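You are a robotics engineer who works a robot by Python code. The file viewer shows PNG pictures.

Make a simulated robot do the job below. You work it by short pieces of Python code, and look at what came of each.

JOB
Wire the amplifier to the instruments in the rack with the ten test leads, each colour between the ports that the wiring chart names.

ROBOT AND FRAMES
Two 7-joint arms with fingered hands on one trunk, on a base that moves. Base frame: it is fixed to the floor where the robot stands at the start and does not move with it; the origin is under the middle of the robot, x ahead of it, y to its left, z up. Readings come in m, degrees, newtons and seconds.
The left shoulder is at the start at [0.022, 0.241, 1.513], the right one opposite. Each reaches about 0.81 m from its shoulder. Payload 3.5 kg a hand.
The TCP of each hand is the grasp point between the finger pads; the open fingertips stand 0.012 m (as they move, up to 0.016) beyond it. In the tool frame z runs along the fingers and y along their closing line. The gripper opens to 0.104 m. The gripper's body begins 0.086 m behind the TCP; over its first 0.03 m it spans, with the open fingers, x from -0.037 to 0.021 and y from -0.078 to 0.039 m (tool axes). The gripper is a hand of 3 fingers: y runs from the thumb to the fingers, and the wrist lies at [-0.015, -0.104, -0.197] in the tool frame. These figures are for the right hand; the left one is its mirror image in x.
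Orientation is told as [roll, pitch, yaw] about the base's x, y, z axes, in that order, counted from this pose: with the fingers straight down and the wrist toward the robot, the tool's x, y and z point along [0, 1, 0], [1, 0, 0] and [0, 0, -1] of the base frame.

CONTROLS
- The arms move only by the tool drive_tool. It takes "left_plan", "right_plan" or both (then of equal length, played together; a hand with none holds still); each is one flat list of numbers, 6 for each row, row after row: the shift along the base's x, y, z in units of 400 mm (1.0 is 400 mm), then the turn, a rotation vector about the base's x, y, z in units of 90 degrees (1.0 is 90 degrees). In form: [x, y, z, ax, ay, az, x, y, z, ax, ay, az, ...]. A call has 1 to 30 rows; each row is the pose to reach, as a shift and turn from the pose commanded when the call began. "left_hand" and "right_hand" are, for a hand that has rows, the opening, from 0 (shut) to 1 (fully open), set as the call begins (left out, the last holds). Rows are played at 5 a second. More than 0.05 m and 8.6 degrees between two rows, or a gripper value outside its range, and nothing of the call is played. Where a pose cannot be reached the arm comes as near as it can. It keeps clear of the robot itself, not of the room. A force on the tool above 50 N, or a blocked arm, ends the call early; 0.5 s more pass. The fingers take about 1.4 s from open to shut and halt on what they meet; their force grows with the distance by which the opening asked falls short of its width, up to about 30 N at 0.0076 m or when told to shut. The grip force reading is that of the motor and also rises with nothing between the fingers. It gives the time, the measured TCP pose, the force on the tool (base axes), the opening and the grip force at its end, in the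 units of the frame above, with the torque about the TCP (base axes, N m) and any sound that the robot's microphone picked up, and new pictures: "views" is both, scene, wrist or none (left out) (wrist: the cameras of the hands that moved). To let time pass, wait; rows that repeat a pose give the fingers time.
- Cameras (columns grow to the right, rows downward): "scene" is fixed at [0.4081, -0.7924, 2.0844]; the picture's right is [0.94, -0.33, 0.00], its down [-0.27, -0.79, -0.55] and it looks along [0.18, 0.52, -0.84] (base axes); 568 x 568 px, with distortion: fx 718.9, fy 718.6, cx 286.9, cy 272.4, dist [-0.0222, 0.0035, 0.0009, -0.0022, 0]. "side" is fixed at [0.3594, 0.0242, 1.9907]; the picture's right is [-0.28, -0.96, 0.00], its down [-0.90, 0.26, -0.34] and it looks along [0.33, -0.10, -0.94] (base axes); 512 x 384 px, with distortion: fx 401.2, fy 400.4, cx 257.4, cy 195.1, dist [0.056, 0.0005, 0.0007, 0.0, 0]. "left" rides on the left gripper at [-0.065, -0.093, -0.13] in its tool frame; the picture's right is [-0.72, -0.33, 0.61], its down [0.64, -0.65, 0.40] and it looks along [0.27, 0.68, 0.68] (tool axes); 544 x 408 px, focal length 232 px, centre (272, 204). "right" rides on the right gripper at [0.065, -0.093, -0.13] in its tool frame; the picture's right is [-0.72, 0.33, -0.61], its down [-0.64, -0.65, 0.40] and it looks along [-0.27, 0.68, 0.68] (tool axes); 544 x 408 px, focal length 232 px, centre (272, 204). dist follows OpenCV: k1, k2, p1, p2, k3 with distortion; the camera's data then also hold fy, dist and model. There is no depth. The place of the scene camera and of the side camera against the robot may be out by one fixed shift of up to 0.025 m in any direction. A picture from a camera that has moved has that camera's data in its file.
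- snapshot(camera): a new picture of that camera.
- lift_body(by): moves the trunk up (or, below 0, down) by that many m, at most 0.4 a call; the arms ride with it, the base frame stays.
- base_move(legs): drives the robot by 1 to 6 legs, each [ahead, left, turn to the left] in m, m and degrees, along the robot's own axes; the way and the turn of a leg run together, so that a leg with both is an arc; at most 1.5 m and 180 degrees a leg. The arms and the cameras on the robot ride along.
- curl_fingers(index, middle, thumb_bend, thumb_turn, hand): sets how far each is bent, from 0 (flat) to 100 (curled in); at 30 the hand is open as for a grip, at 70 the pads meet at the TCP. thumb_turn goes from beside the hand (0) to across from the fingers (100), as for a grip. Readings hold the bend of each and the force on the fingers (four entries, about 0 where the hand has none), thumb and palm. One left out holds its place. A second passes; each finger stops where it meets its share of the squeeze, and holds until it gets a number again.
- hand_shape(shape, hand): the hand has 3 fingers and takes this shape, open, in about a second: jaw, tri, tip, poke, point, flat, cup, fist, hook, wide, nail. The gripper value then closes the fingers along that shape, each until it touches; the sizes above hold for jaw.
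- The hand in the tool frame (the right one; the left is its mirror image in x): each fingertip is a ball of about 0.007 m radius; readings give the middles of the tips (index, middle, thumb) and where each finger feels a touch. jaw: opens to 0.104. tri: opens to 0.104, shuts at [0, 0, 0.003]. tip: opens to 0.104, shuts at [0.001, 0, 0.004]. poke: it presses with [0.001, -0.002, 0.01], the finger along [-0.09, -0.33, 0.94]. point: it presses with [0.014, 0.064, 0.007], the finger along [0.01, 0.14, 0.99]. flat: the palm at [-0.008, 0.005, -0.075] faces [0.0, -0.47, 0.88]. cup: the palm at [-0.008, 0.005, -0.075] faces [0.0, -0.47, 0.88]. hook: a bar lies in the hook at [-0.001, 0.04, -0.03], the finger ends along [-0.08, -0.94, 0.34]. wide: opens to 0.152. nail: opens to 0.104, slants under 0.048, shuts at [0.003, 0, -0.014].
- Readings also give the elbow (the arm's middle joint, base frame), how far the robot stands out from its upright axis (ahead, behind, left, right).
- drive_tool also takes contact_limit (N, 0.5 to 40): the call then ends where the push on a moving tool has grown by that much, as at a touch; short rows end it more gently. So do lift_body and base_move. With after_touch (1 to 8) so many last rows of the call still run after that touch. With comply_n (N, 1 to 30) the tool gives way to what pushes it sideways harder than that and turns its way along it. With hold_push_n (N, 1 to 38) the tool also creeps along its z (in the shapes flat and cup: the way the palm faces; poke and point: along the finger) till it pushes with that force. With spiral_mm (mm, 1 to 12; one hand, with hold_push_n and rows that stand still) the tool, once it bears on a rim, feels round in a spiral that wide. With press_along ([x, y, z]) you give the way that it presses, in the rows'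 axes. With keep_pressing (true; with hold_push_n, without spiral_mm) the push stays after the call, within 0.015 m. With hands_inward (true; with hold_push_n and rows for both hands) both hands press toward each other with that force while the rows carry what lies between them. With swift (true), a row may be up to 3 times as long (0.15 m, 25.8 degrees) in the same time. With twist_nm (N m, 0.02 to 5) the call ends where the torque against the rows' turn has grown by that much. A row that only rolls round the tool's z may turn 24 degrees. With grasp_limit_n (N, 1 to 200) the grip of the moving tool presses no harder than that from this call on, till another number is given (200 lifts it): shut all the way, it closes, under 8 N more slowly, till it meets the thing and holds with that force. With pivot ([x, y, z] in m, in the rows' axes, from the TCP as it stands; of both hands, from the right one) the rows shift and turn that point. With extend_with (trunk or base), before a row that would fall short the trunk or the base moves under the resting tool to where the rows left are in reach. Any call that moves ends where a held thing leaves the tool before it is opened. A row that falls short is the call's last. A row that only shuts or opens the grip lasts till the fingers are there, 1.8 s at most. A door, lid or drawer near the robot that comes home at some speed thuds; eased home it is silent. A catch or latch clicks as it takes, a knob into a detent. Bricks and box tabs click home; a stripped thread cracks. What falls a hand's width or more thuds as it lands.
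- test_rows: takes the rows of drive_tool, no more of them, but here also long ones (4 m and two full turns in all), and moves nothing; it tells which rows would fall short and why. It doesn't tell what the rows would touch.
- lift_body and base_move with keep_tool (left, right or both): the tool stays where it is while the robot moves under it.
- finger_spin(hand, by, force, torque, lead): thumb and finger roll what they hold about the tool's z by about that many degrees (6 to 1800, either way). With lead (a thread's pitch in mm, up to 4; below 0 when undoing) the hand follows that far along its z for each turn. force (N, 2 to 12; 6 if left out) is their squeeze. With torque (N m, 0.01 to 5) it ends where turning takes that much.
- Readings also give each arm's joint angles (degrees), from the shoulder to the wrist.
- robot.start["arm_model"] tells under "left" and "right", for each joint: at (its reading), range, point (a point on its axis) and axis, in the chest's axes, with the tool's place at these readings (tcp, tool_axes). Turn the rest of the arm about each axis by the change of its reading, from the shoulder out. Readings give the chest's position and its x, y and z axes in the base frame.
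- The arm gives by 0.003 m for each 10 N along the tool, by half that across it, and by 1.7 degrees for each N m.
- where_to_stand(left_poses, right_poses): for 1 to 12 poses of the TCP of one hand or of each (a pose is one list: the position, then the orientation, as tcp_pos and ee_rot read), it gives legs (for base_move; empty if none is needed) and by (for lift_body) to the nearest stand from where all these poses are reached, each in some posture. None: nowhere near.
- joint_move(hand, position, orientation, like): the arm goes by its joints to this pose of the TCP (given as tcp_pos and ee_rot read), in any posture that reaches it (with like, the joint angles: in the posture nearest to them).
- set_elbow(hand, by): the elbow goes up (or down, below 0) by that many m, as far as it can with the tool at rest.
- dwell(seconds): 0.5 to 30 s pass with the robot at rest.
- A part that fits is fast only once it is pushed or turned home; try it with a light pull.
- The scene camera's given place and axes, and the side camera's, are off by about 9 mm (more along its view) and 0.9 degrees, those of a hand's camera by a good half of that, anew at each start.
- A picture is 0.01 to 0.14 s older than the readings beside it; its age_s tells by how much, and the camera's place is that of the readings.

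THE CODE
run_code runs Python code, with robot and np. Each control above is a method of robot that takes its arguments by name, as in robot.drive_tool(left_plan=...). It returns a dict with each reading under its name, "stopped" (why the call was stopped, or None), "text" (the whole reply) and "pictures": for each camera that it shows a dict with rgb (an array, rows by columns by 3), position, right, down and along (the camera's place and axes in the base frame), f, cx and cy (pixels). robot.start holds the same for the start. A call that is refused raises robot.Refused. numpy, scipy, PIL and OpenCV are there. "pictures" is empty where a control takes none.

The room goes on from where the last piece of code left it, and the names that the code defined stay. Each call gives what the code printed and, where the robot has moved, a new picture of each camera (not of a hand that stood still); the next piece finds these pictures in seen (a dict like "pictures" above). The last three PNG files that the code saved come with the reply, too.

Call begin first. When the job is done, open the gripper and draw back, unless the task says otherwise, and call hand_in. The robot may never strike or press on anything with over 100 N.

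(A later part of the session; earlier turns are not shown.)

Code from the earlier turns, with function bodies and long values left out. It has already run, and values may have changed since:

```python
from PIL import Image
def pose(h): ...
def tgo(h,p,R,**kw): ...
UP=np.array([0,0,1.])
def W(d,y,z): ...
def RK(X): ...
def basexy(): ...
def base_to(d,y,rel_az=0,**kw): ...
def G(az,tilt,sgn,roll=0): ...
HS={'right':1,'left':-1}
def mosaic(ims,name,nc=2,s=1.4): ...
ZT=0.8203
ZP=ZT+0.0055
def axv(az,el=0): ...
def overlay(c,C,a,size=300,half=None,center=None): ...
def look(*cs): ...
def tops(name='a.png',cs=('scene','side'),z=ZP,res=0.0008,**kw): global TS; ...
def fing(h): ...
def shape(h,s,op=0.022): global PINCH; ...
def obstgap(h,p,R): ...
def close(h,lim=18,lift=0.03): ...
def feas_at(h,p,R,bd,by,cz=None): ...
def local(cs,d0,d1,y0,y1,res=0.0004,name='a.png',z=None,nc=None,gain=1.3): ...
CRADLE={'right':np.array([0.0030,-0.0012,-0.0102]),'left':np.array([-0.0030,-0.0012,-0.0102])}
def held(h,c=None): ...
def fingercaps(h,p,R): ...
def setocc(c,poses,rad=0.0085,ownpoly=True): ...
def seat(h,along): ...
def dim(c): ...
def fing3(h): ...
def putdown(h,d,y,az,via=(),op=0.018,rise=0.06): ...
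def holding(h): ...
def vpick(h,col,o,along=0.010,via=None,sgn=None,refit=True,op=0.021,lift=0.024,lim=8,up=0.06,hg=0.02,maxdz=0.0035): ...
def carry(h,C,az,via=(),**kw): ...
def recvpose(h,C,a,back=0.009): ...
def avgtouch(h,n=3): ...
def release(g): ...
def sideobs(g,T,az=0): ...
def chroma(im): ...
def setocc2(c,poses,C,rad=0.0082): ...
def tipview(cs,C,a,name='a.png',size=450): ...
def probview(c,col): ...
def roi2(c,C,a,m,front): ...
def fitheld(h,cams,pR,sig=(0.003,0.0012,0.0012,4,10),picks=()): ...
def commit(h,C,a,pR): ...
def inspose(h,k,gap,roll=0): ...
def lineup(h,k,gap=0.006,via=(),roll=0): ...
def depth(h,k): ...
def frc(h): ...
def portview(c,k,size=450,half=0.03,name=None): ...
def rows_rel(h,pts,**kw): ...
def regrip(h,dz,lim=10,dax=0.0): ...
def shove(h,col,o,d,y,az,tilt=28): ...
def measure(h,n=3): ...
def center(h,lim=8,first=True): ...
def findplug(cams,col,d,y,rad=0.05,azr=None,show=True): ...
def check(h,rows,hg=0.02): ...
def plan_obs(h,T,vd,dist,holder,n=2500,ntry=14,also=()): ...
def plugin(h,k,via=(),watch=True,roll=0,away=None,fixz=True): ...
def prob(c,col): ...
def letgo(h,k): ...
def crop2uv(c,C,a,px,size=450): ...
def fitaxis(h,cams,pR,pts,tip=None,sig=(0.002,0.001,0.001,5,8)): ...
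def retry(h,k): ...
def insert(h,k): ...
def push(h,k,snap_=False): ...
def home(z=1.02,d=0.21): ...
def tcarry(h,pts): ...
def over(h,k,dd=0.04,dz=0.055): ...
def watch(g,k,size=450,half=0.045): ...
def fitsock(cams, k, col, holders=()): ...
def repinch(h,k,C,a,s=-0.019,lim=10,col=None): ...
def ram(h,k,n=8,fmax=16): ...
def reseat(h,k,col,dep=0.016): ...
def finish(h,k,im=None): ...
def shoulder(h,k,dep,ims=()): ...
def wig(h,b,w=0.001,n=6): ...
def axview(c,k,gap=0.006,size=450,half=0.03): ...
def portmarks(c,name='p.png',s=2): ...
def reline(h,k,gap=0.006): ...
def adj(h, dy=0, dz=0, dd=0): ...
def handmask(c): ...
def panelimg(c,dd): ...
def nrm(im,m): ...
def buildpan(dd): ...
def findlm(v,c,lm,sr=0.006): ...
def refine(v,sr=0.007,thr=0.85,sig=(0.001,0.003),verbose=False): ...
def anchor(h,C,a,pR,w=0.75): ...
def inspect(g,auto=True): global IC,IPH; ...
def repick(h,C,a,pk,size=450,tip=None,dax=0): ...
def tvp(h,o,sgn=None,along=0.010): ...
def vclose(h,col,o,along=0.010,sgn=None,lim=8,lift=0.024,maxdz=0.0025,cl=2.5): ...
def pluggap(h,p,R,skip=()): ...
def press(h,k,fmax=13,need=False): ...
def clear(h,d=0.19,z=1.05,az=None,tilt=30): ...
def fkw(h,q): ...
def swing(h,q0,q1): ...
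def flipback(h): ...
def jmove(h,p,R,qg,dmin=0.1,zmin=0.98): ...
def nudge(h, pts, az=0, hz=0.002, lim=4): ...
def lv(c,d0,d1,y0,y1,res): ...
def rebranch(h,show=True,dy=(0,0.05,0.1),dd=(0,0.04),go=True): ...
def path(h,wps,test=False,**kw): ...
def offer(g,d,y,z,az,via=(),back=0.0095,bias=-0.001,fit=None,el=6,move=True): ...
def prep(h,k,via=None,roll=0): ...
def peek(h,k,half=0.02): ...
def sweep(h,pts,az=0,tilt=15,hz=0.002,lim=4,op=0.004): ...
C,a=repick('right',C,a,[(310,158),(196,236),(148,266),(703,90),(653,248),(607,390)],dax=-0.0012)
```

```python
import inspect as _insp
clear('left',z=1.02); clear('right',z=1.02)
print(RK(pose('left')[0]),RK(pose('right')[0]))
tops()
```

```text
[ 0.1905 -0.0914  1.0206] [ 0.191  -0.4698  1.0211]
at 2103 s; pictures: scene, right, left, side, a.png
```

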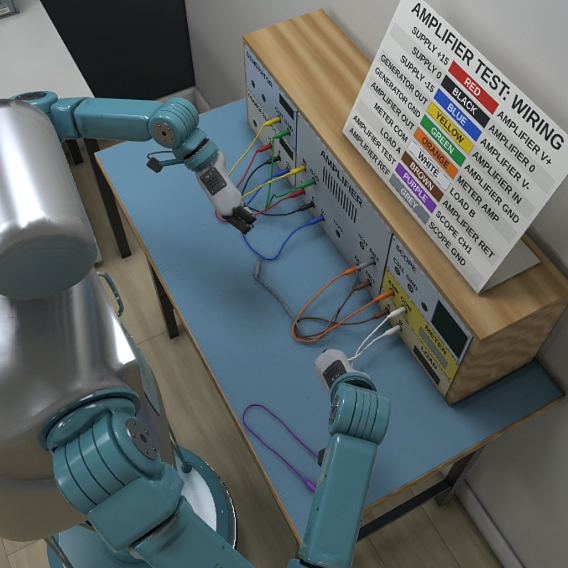

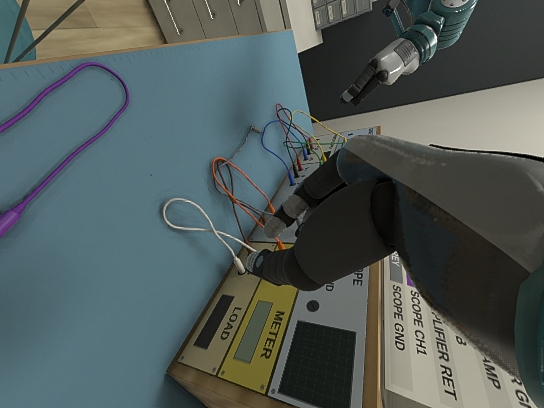

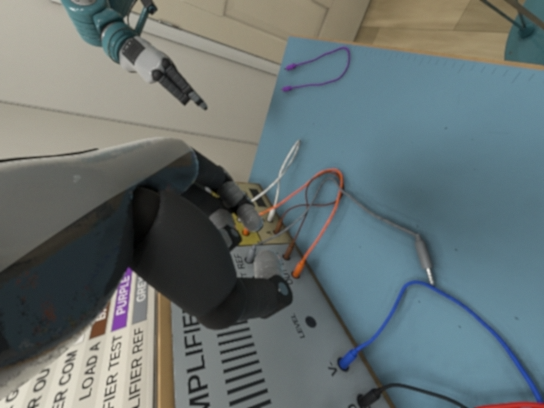

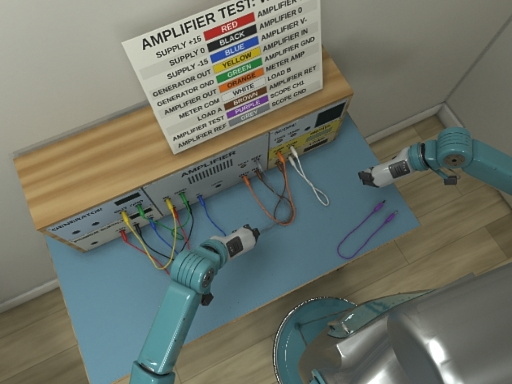

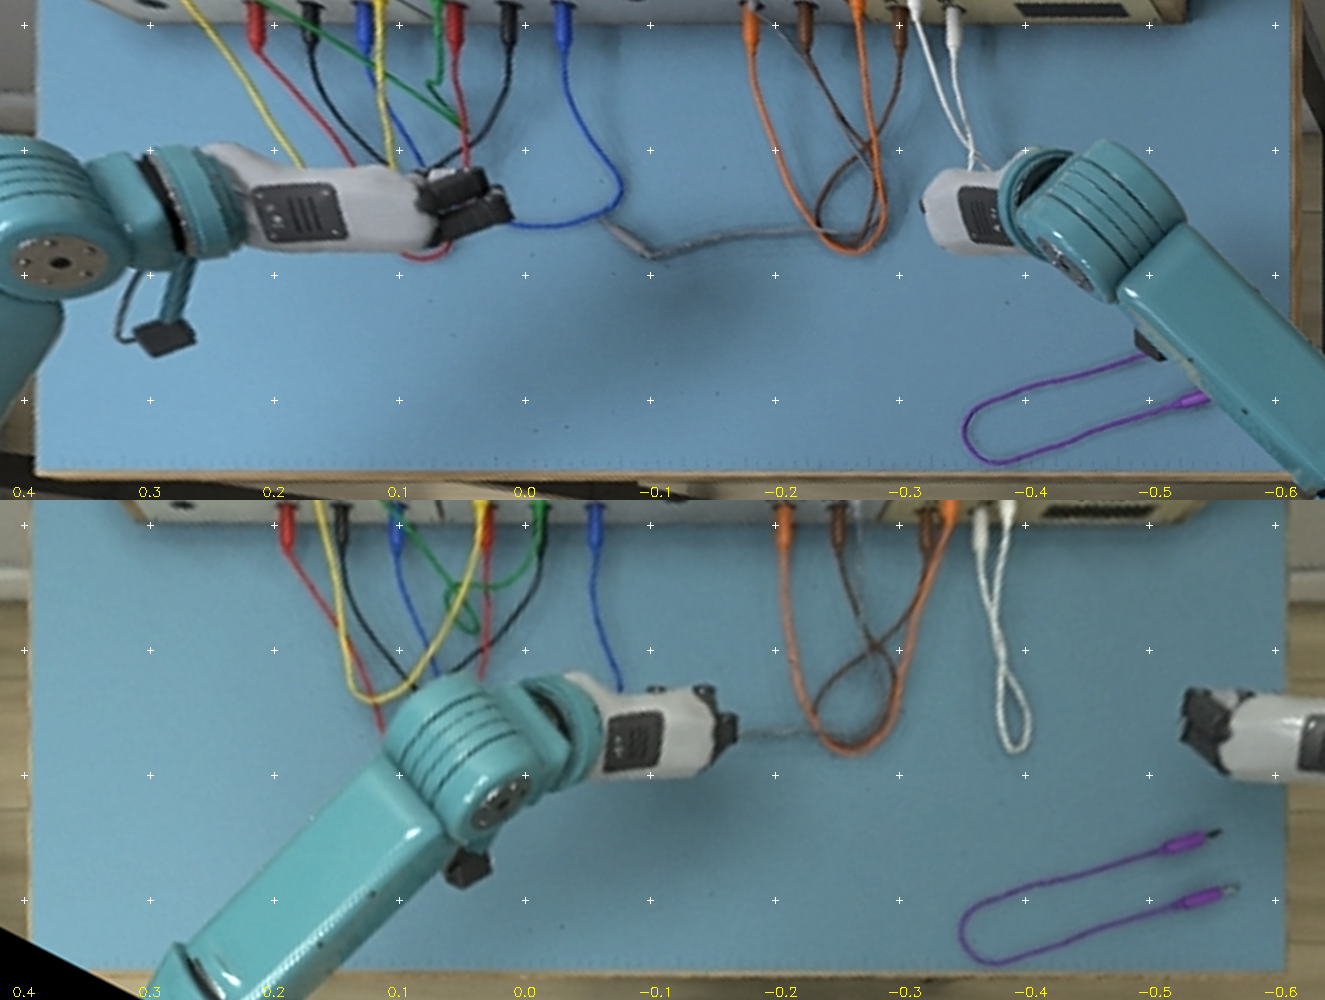

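```python
tgo('left',W(0.17,-0.05,0.95),G(50,0,HS['left']))
TS=look('left','scene','side')
o=findplug(TS[:1],'grey',0.172,-0.085,rad=0.03,azr=(30,90));print(o['d'],o['y'],o['az'],o['z'])
local(TS,0.02,0.26,0.02,-0.34,0.0006,nc=2) if False else local(TS[:2],0.02,0.26,0.02,-0.34,0.0005)
```

```text
grey 0.83 d 0.1726 y -0.0845 z 0.8260 az 54.6 el -1.2 [('left', 0.57)]
0.17261907015634056 -0.08451628081923247 54.56666199849505 0.8259837202293082
at 2105 s; pictures: scene, left, side, f.png, a.png
```

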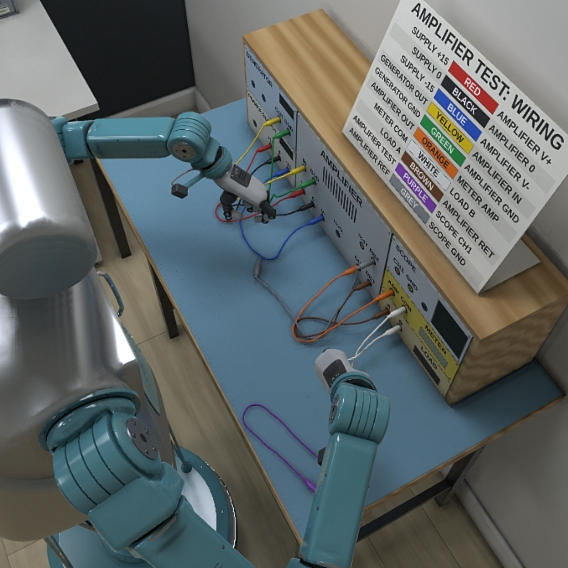

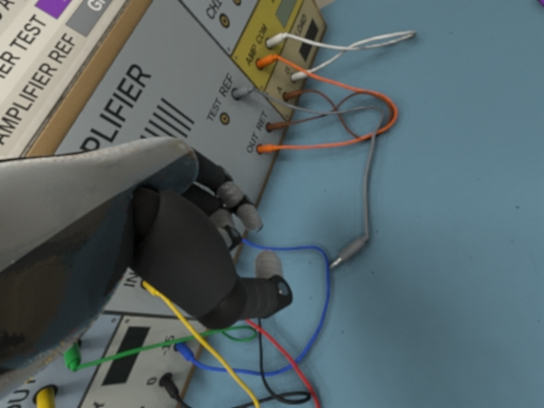

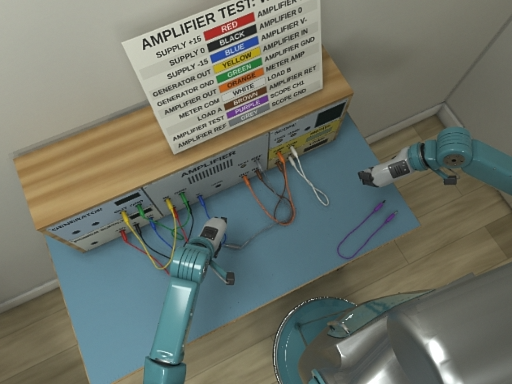

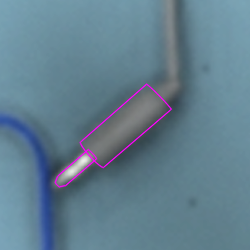

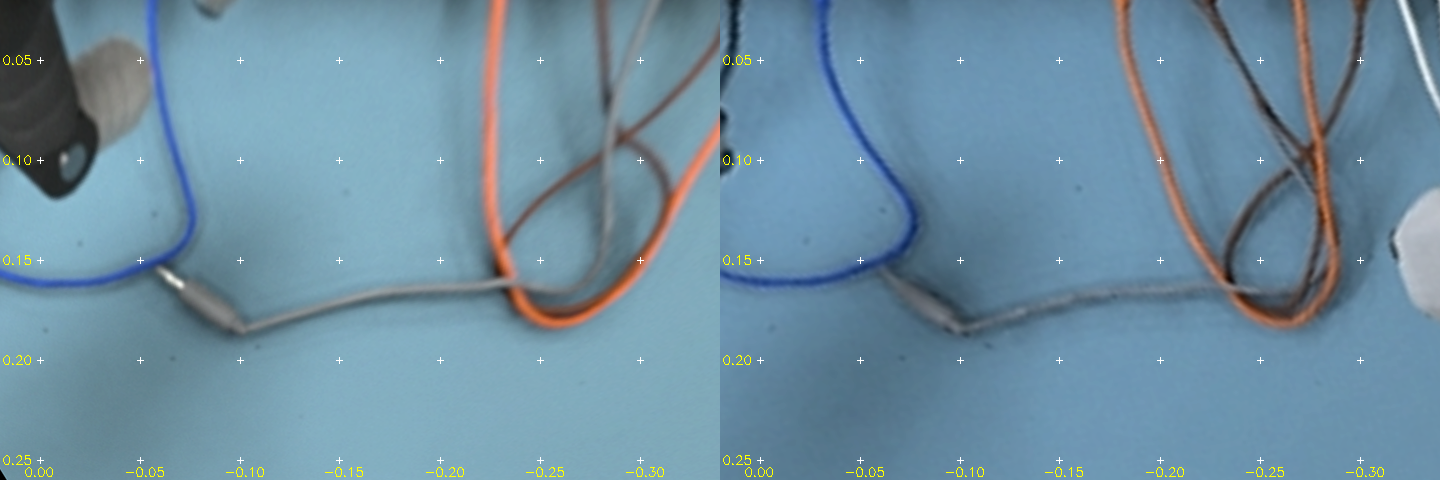

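```python
shape('right','tip',0.024)
vpick('left','grey',o,along=0.010,refit=False)
cs=look('left','scene');C,a=held('left',cs[0]);mosaic([overlay(c,C,a,400) for c in cs],'a.png',2,1)
```

```text
touch dz 0.0009 [[-0.0056, 0.014, -0.0072], None, None] True
 op 0.0053 gf 8.3 ff 5.8 5.5 tips [-0.0034, 0.0085, -0.0134] [-0.0028, -0.0118, -0.0143] touch [[-0.0038, 0.0027, -0.0132], None, [-0.0023, -0.0065, -0.0132]] ang [2, 12] F [-0.6, 0.1, 0.2] RK [ 0.1629 -0.0737  0.8363]
at 2112 s; pictures: scene, left, side, a.png
```

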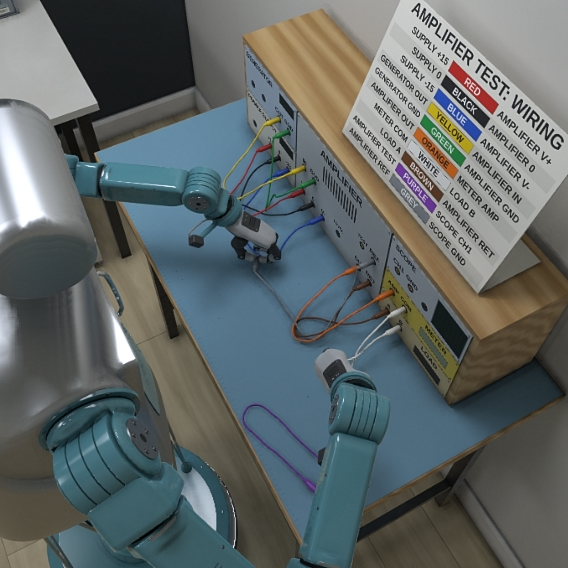

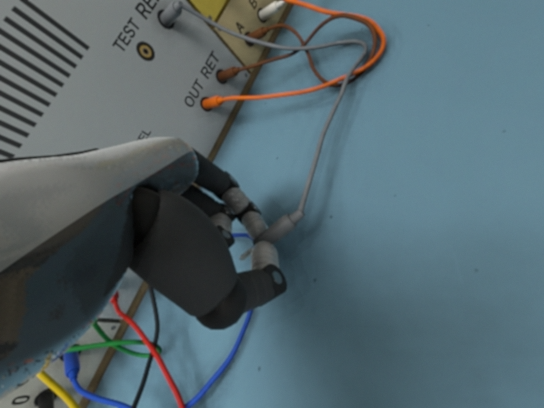

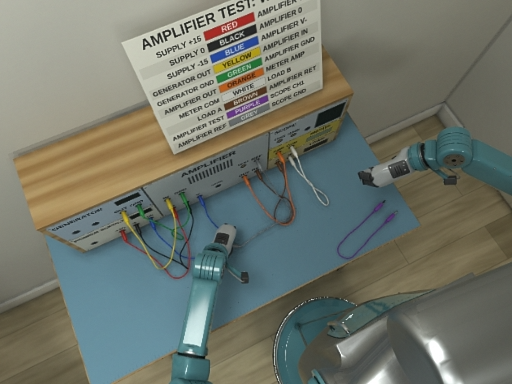

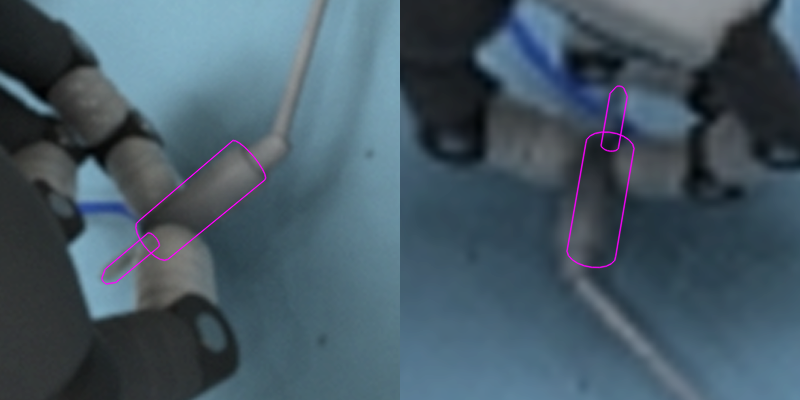

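```python
by=RK(basexy()[0])[1]
tgo('right',W(0.25,-0.26-0.19,1.04),G(15*HS['right'],45,HS['right']))
print(HS, tcarry('left',[(W(0.19,-0.12,0.92),45),(W(0.18,-0.26,0.98),22)]))
carry('left',W(0.18,-0.26,0.98),22,via=[(W(0.19,-0.12,0.92),45)],step=0.02)
cs=look('left','right','scene');C,a=held('left',cs[0]);mosaic([overlay(c,C,a,400) for c in cs],'a.png',3,1)
```

```text
{'right': 1, 'left': -1} every row is in reach
left fingertips at the last pose, as now bent (base frame): [[0.66, -0.151, 0.983], [0.665, -0.135, 1.027], [0.65, -0.134, 0.984]]
 op 0.0053 gf 7.9 ff 5.8 5.4 tips [-0.0034, 0.0085, -0.0134] [-0.0028, -0.0118, -0.0143] touch [[-0.0041, 0.0036, -0.0133], None, [-0.0025, -0.0072, -0.0133]] ang [1, 12] F [0.5, 0.3, -1.0] RK [ 0.1689 -0.2577  0.9704]
at 2116 s; pictures: scene, right, left, side, a.png
```

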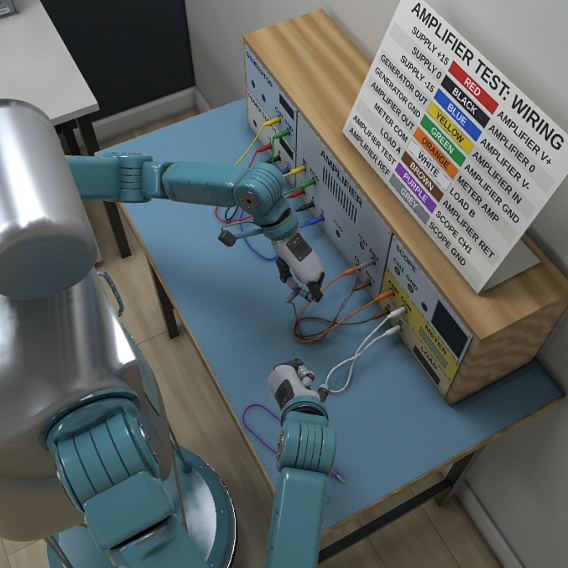

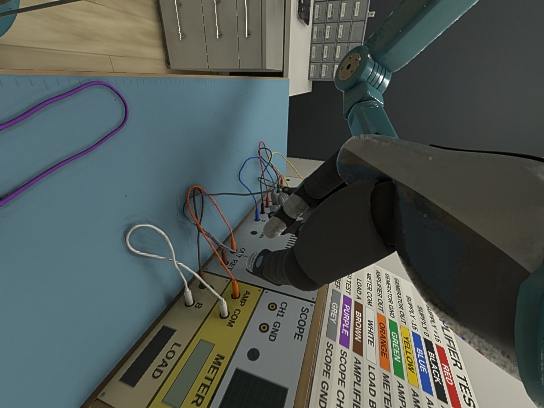

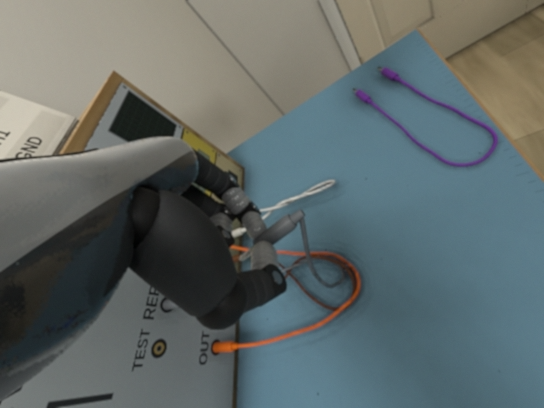

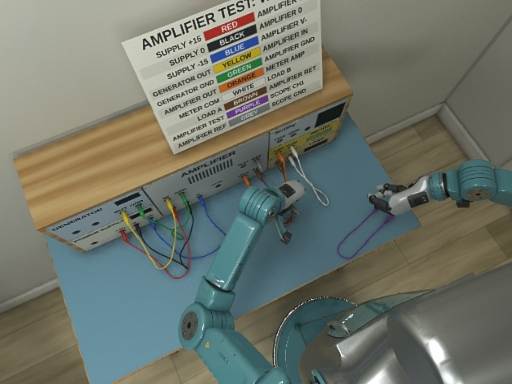

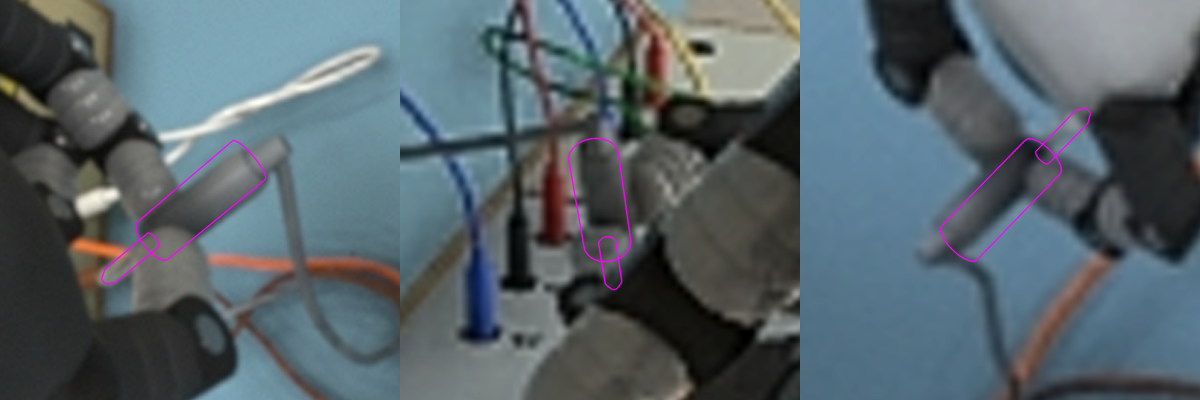

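```python
offer('left',0.18,-0.26,0.98,22,el=6,move=False)
C,a=inspect('left',auto=False)
```

```text
off -0.6 7.0;
 op 0.0046 gf 7.9 ff 7.4 7.4 tips [0.0006, 0.011, 0.0042] [0.0009, -0.0096, 0.0029] touch [[0.0012, 0.0061, 0.0034], None, [0.0018, -0.0039, 0.0039]] ang [-9, 10] F [0.2, 0.1, -0.2] RK [ 0.192  -0.2656  0.9827]  
 op 0.0046 gf 7.9 ff 7.4 7.5 tips [0.0006, 0.011, 0.0042] [0.0009, -0.0096, 0.0029] touch [[0.001, 0.006, 0.004], None, [0.002, -0.0032, 0.0039]] ang [-2, 9] F [0.5, 0.0, 0.5] RK [ 0.192  -0.2656  0.9828]  
 off -1.0 7.4;landmarks 3 3 7
at 2129 s; pictures: scene, right, left, side, o.png, a.png
```

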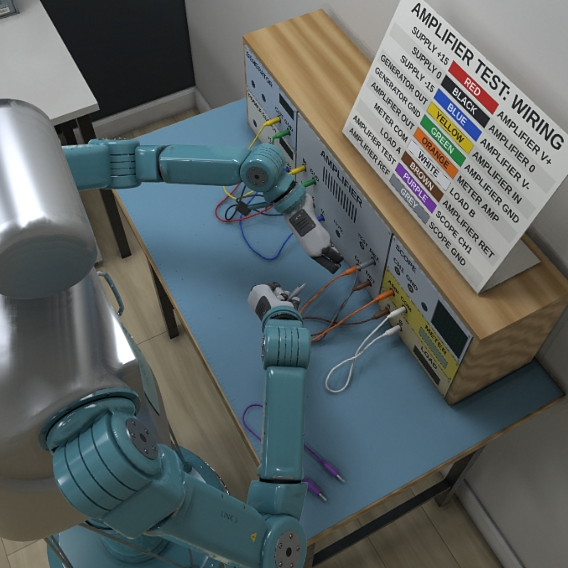

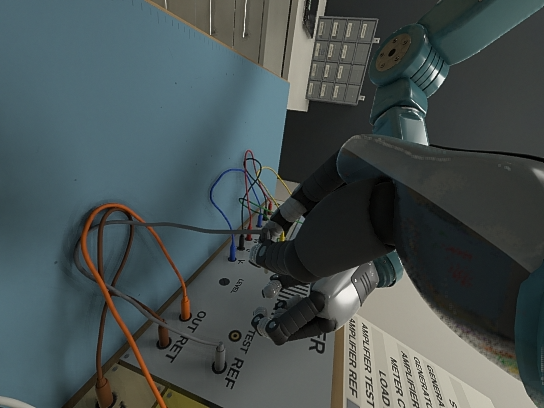

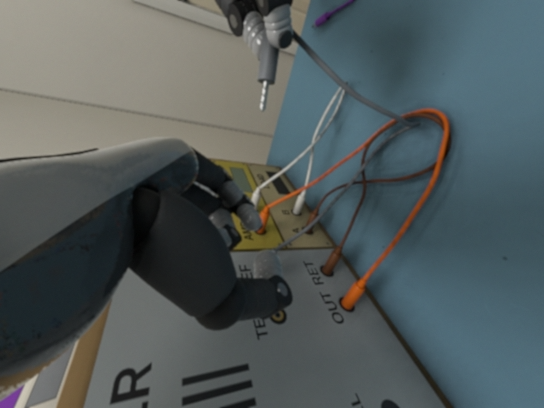

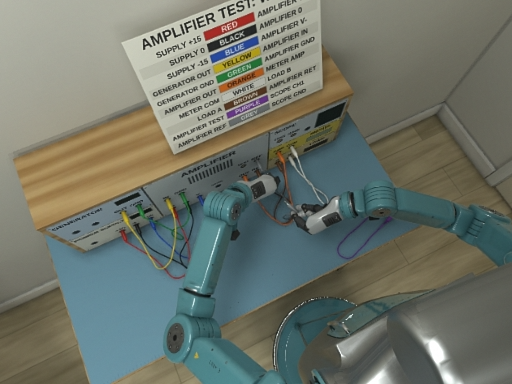

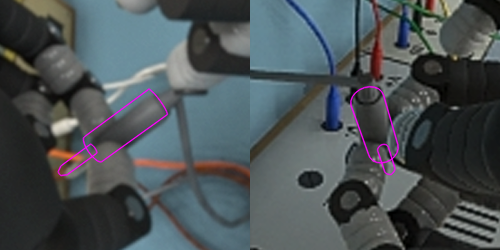

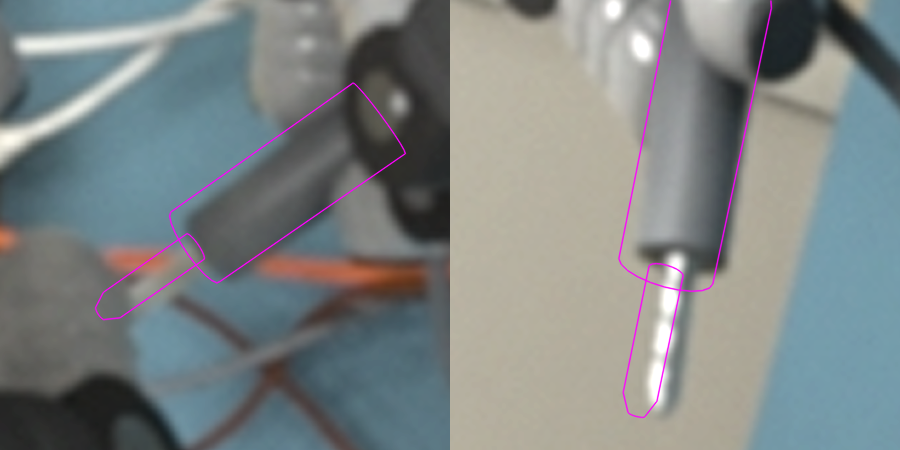

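```python
C,a=repick('right',C,a,[(150,292),(210,246),(300,178),(660,395),(685,225),(698,130)],dax=-0.001)
print(RK(C),RK(C+a)-RK(C))
import shutil;shutil.copy('a.png','c.png')
k='SG';pi=inspose('right',k,0.006);print(path('right',over('right',k,0.05,0.01)+[pi,inspose('right',k,-0.012)],test=True)['text'])
```

```text
axis fit [ 0.   0.3  0.3  0.4 -3.7] tip [ 0.1534 -0.2472  0.9802] az 22.5 el 2.2
anchor shift mm [-0.3 -0.3]
[ 0.183  -0.2595  0.979 ] [-0.923   0.3828  0.0386]
every row is in reach
right fingertips at the last pose, as now bent (base frame): [[0.813, -0.204, 0.999], [0.775, -0.223, 1.048], [0.815, -0.225, 0.999]]
at 2129 s; pictures: scene, side, a.png, c.png
```

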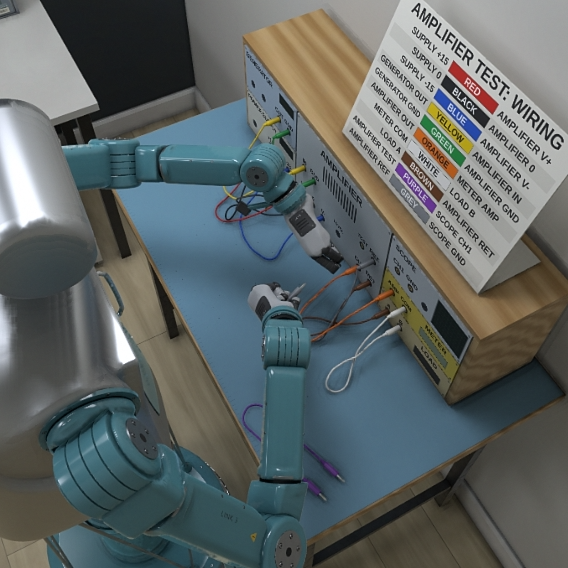

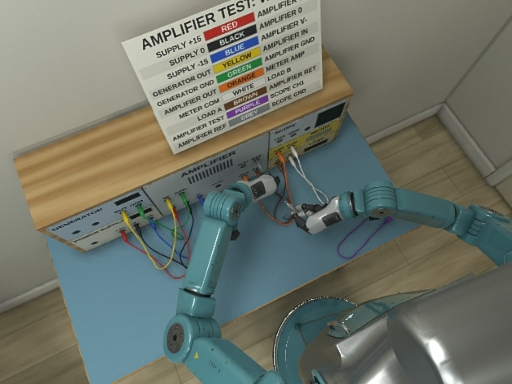

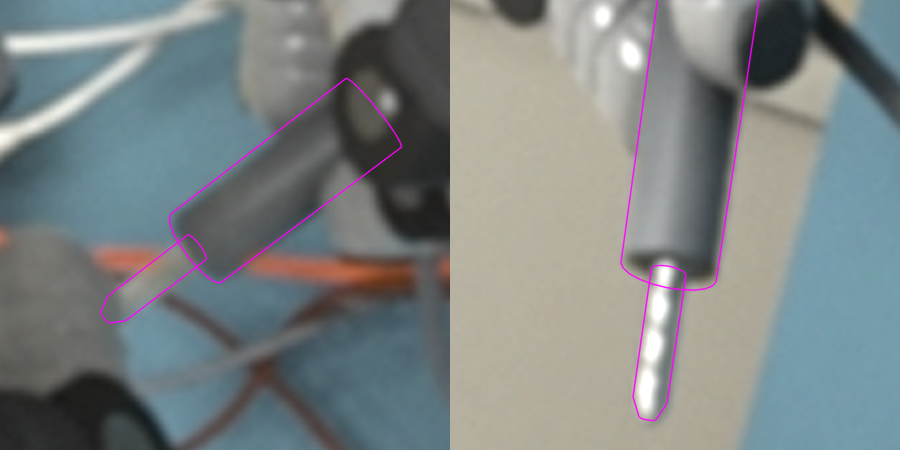

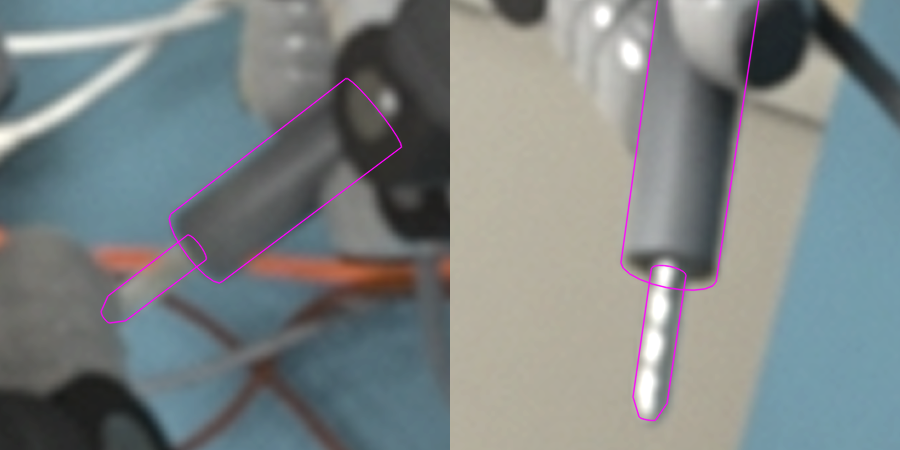

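```python
prep('right','SG',via=over('right','SG',0.05,0.01))
```

```text
plug gaps [('MC', 0.059), ('MA', 0.067), ('REF', 0.098)]
corr [-0.0005 -0.001  -0.0001]
 op 0.0065 gf 7.4 ff 7.1 7.0 tips [0.0009, 0.0106, 0.0033] [0.0013, -0.0109, 0.0027] touch [[0.0009, 0.0045, 0.0039], None, [0.001, -0.0046, 0.0032]] ang [6, 5] F [0.0, -0.8, 0.2] RK [ 0.0476 -0.3575  1.001 ]  
tip - port [ 0.0063 -0.0001 -0.0002]
landmarks [5, 12, 11]
at 2133 s; pictures: scene, right, left, side, a.png
```

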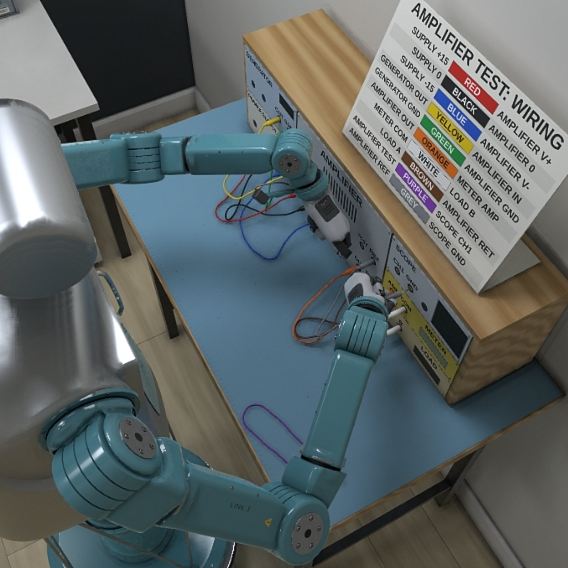

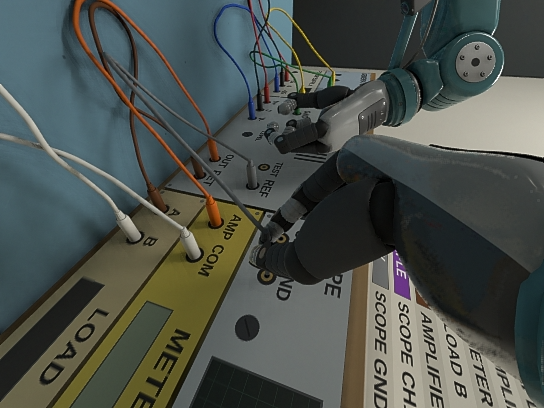

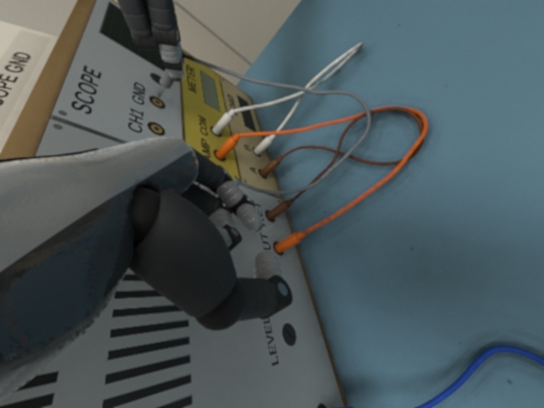

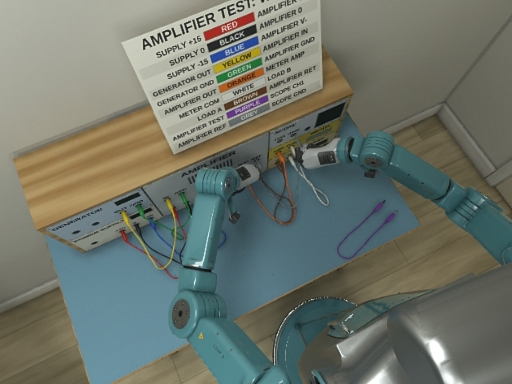

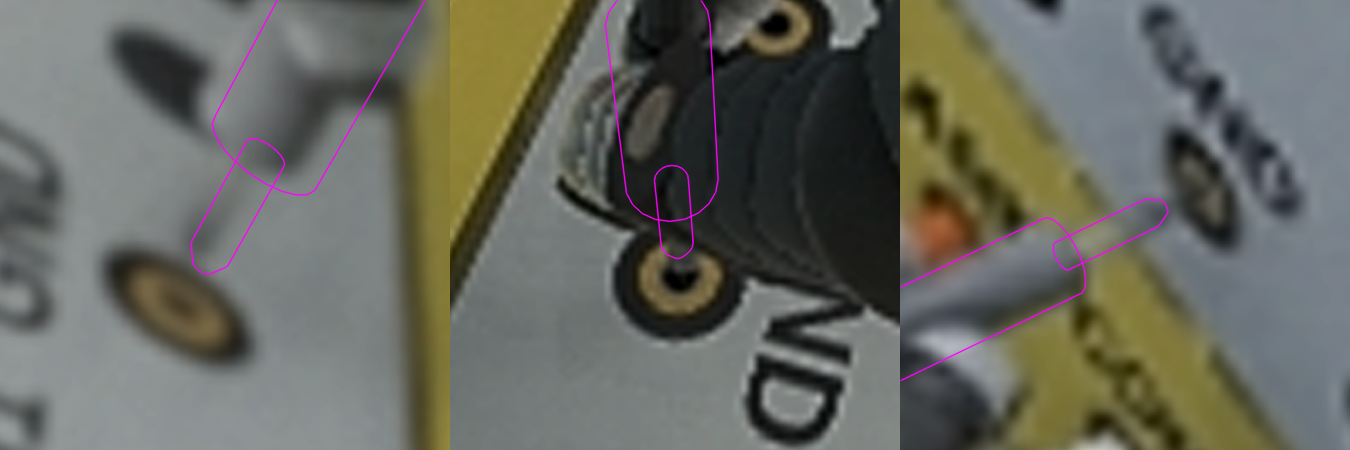

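```python
adj('right',-0.0003,0.0009,0.001)
finish('right','SG')
```

```text
first touch [-0.0046  0.0003  0.0003] [ 0.5  0.9 -0.9] 
nudge [-0.0074  0.0001  0.0006] [ 2.8 -0.3 -0.2] [-24, 3] 
 op 0.0001 gf 10.1 ff 0.1 0.0 tips [0.0008, 0.0042, 0.0047] [-0.0002, -0.0079, 0.0033] touch None ang None F [-0.96, -0.37, -0.02] RK [ 0.0493 -0.3567  0.9997]  
  press [-0.0068 -0.0003 -0.0015] [ 3.9 -0.   0.1] 0.1 0.5 
  press [-0.0091  0.      0.0001] [ 8.3 -1.   0.2] 0.8 2.6 
  press [-0.0111 -0.0001  0.0001] [ 9.8 -0.9  0.8] 1.0 3.2 
  press [-0.0147  0.0004  0.0024] [ 7.7 -0.5  1.6] 0.4 1.7 
  press [-0.0157 -0.0009  0.0012] [10.4 -0.5  1. ] 1.0 3.7 snap
  press [-0.0176 -0.0003  0.0009] [13.  -3.   2.4] 1.0 5.1 
SNAP
at 2166 s; pictures: scene, right, side, b.png
```

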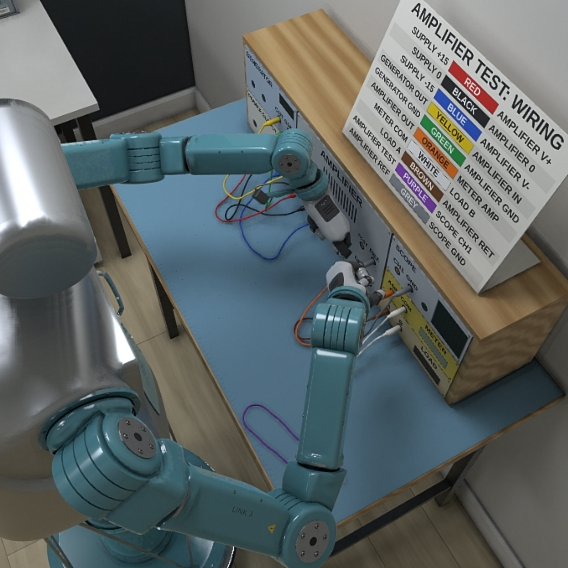

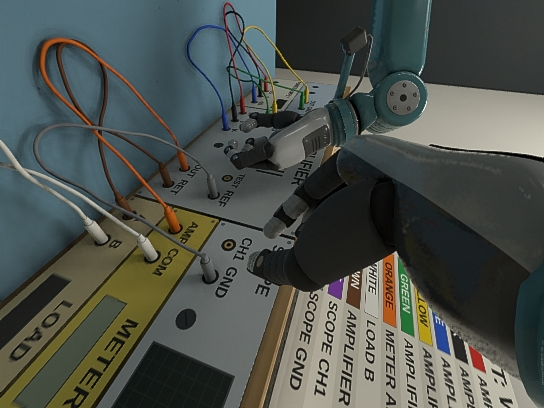

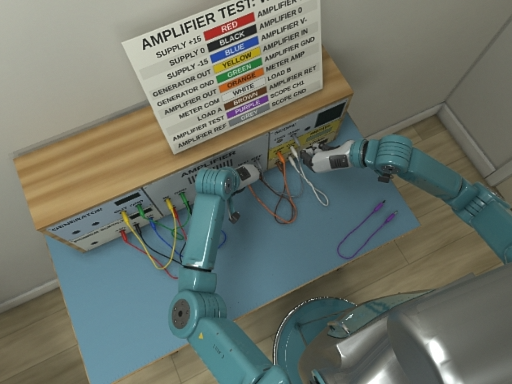

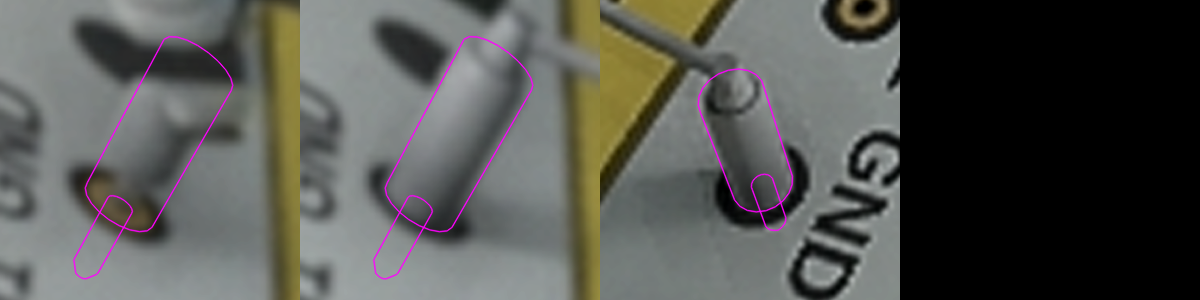

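```python
clear('left',z=1.02); clear('right',d=0.22,z=1.02)
shape('left','tip',0.024);shape('right','nail')
print(path('right',[(W(0.25,-0.53,0.95),G(-73,0,1))],test=True)['text'])
print(robot.where_to_stand.__doc__)
for d_,y_ in[(0.254,-0.526),(0.298,-0.539)]:
    R=G(-73,0,1);P=W(d_,y_,ZT+0.0035)+0.01*axv(-73);p=P-R@CRADLE['right']
    print(path('right',[(p+UP*0.06,R),(p,R)],test=True)['text'])
```

```text
every row is in reach
right fingertips at the last pose, as now bent (base frame): [[0.641, -0.416, 0.964], [0.627, -0.437, 0.998], [0.608, -0.433, 0.965]]
None
every row is in reach
right fingertips at the last pose, as now bent (base frame): [[0.643, -0.424, 0.828], [0.629, -0.445, 0.862], [0.61, -0.441, 0.829]]
every row is in reach
right fingertips at the last pose, as now bent (base frame): [[0.602, -0.445, 0.828], [0.588, -0.466, 0.862], [0.569, -0.462, 0.829]]
at 2178 s; pictures: scene, right, left, side
```

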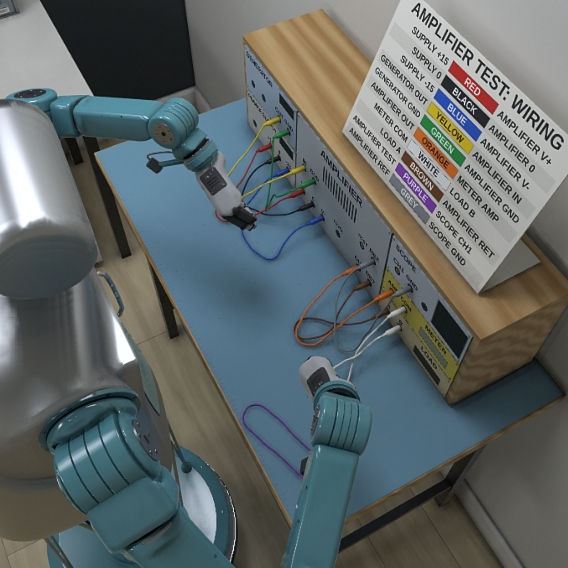

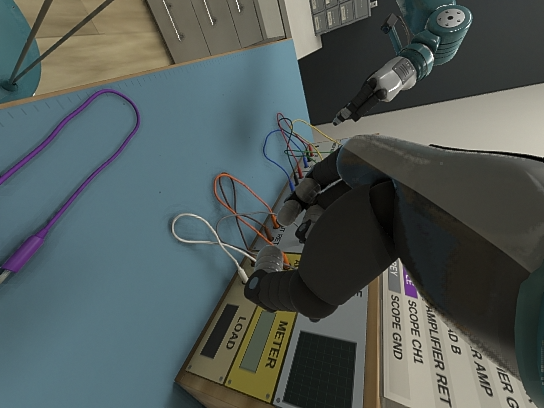

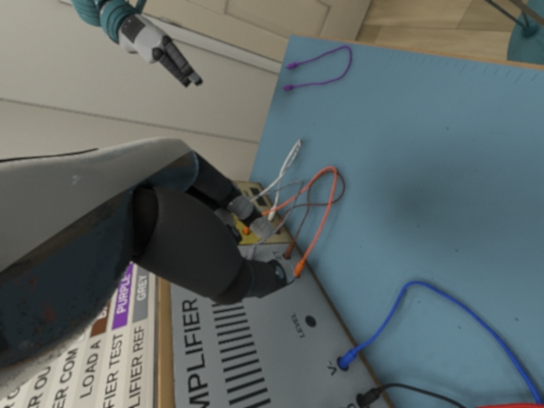

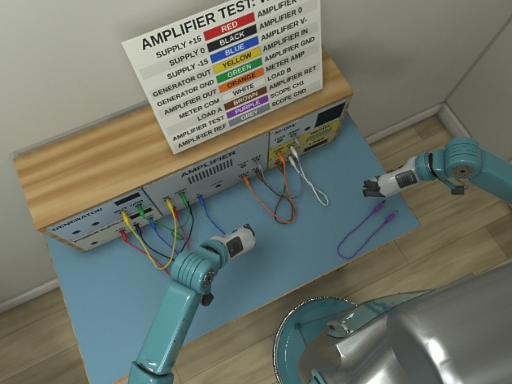

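```python
tgo('right',W(0.235,-0.56,0.94),G(-73,0,1))
TS=look('right','scene','side')
o1=findplug(TS[:1],'purple',0.254,-0.526,rad=0.012,azr=(-90,-55));shutil.copy('f.png','c.png')
o2=findplug(TS[:1],'purple',0.298,-0.539,rad=0.012,azr=(-90,-55))
local([TS[0],TS[2]],0.18,0.37,-0.32,-0.62,0.0005)
```

```text
purple 0.94 d 0.2541 y -0.5266 z 0.8264 az -71.8 el -2.3 [('right', 0.9)]
purple 0.94 d 0.2978 y -0.5402 z 0.8263 az -72.8 el -1.7 [('right', 0.91)]
at 2181 s; pictures: scene, right, side, c.png, f.png, a.png
```

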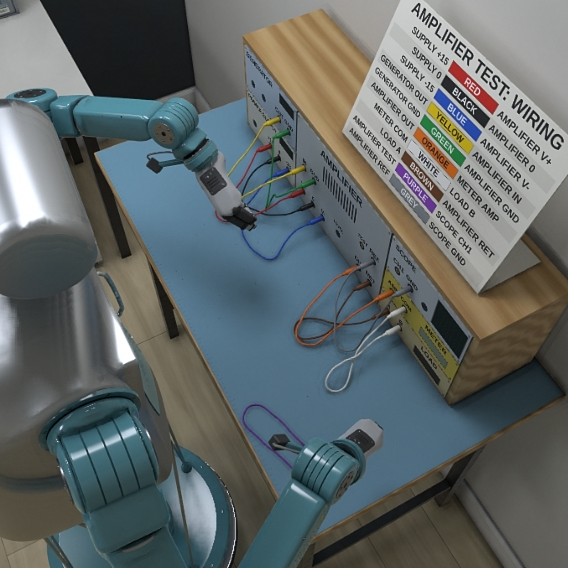

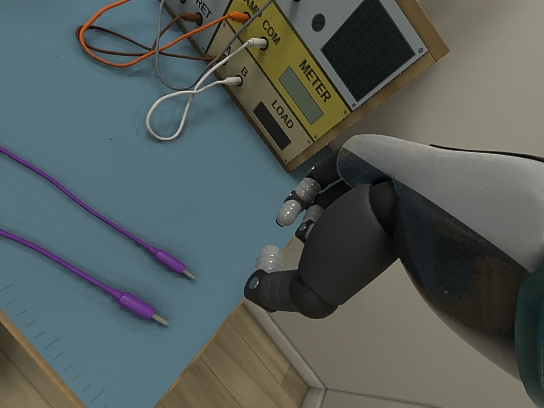

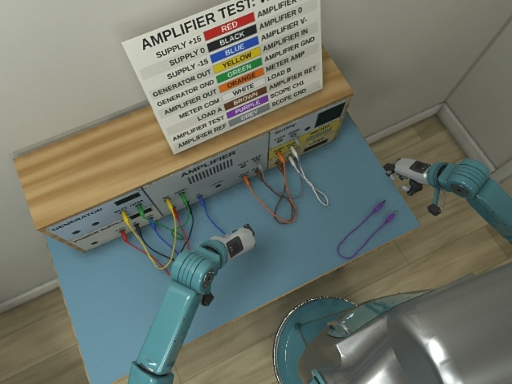

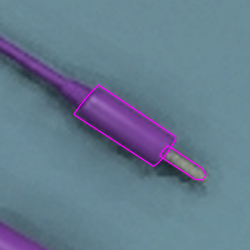

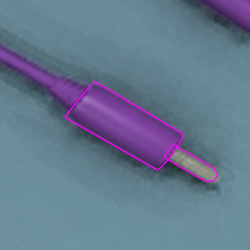

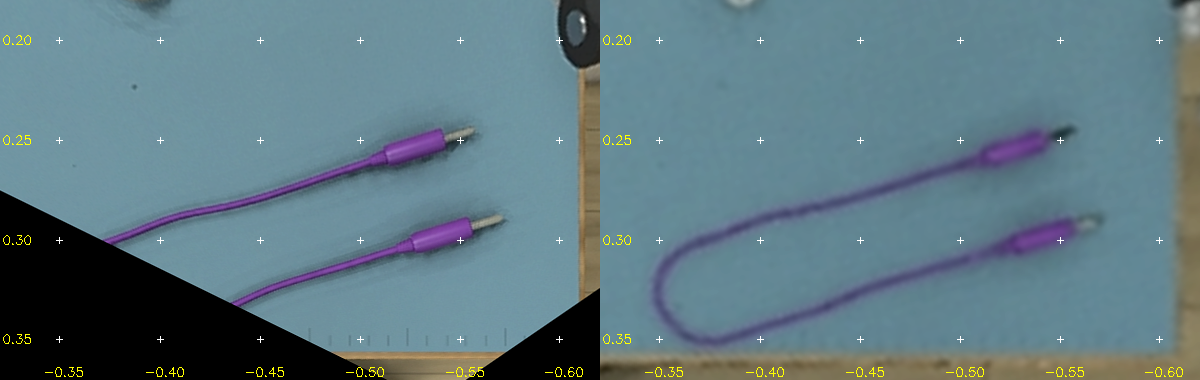

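```python
oo=dict(o2);sh=-axv(o2['az']+90)*0.001;oo['C']=o2['C']+sh;oo['C'][2]=ZP
print(RK(oo['C']))
vpick('right','purple',oo,along=0.010,refit=False,op=0.020,maxdz=0.0028)
cs=look('right','side');C,a=held('right',cs[0]);mosaic([overlay(c,C,a,400) for c in cs],'a.png',2,1)
```

```text
[ 0.2987 -0.5405  0.8258]
touch dz 0.0010 [[0.0053, 0.0132, -0.007], None, None] True
 op 0.0049 gf 7.9 ff 5.3 5.3 tips [0.0056, 0.0078, -0.0142] [0.0031, -0.0116, -0.0153] touch [[0.004, 0.0032, -0.0124], None, [0.0034, -0.0073, -0.0131]] ang [21, 27] F [-0.5, 0.6, -1.0] RK [ 0.294  -0.5538  0.836 ]
at 2188 s; pictures: scene, right, side, a.png
```

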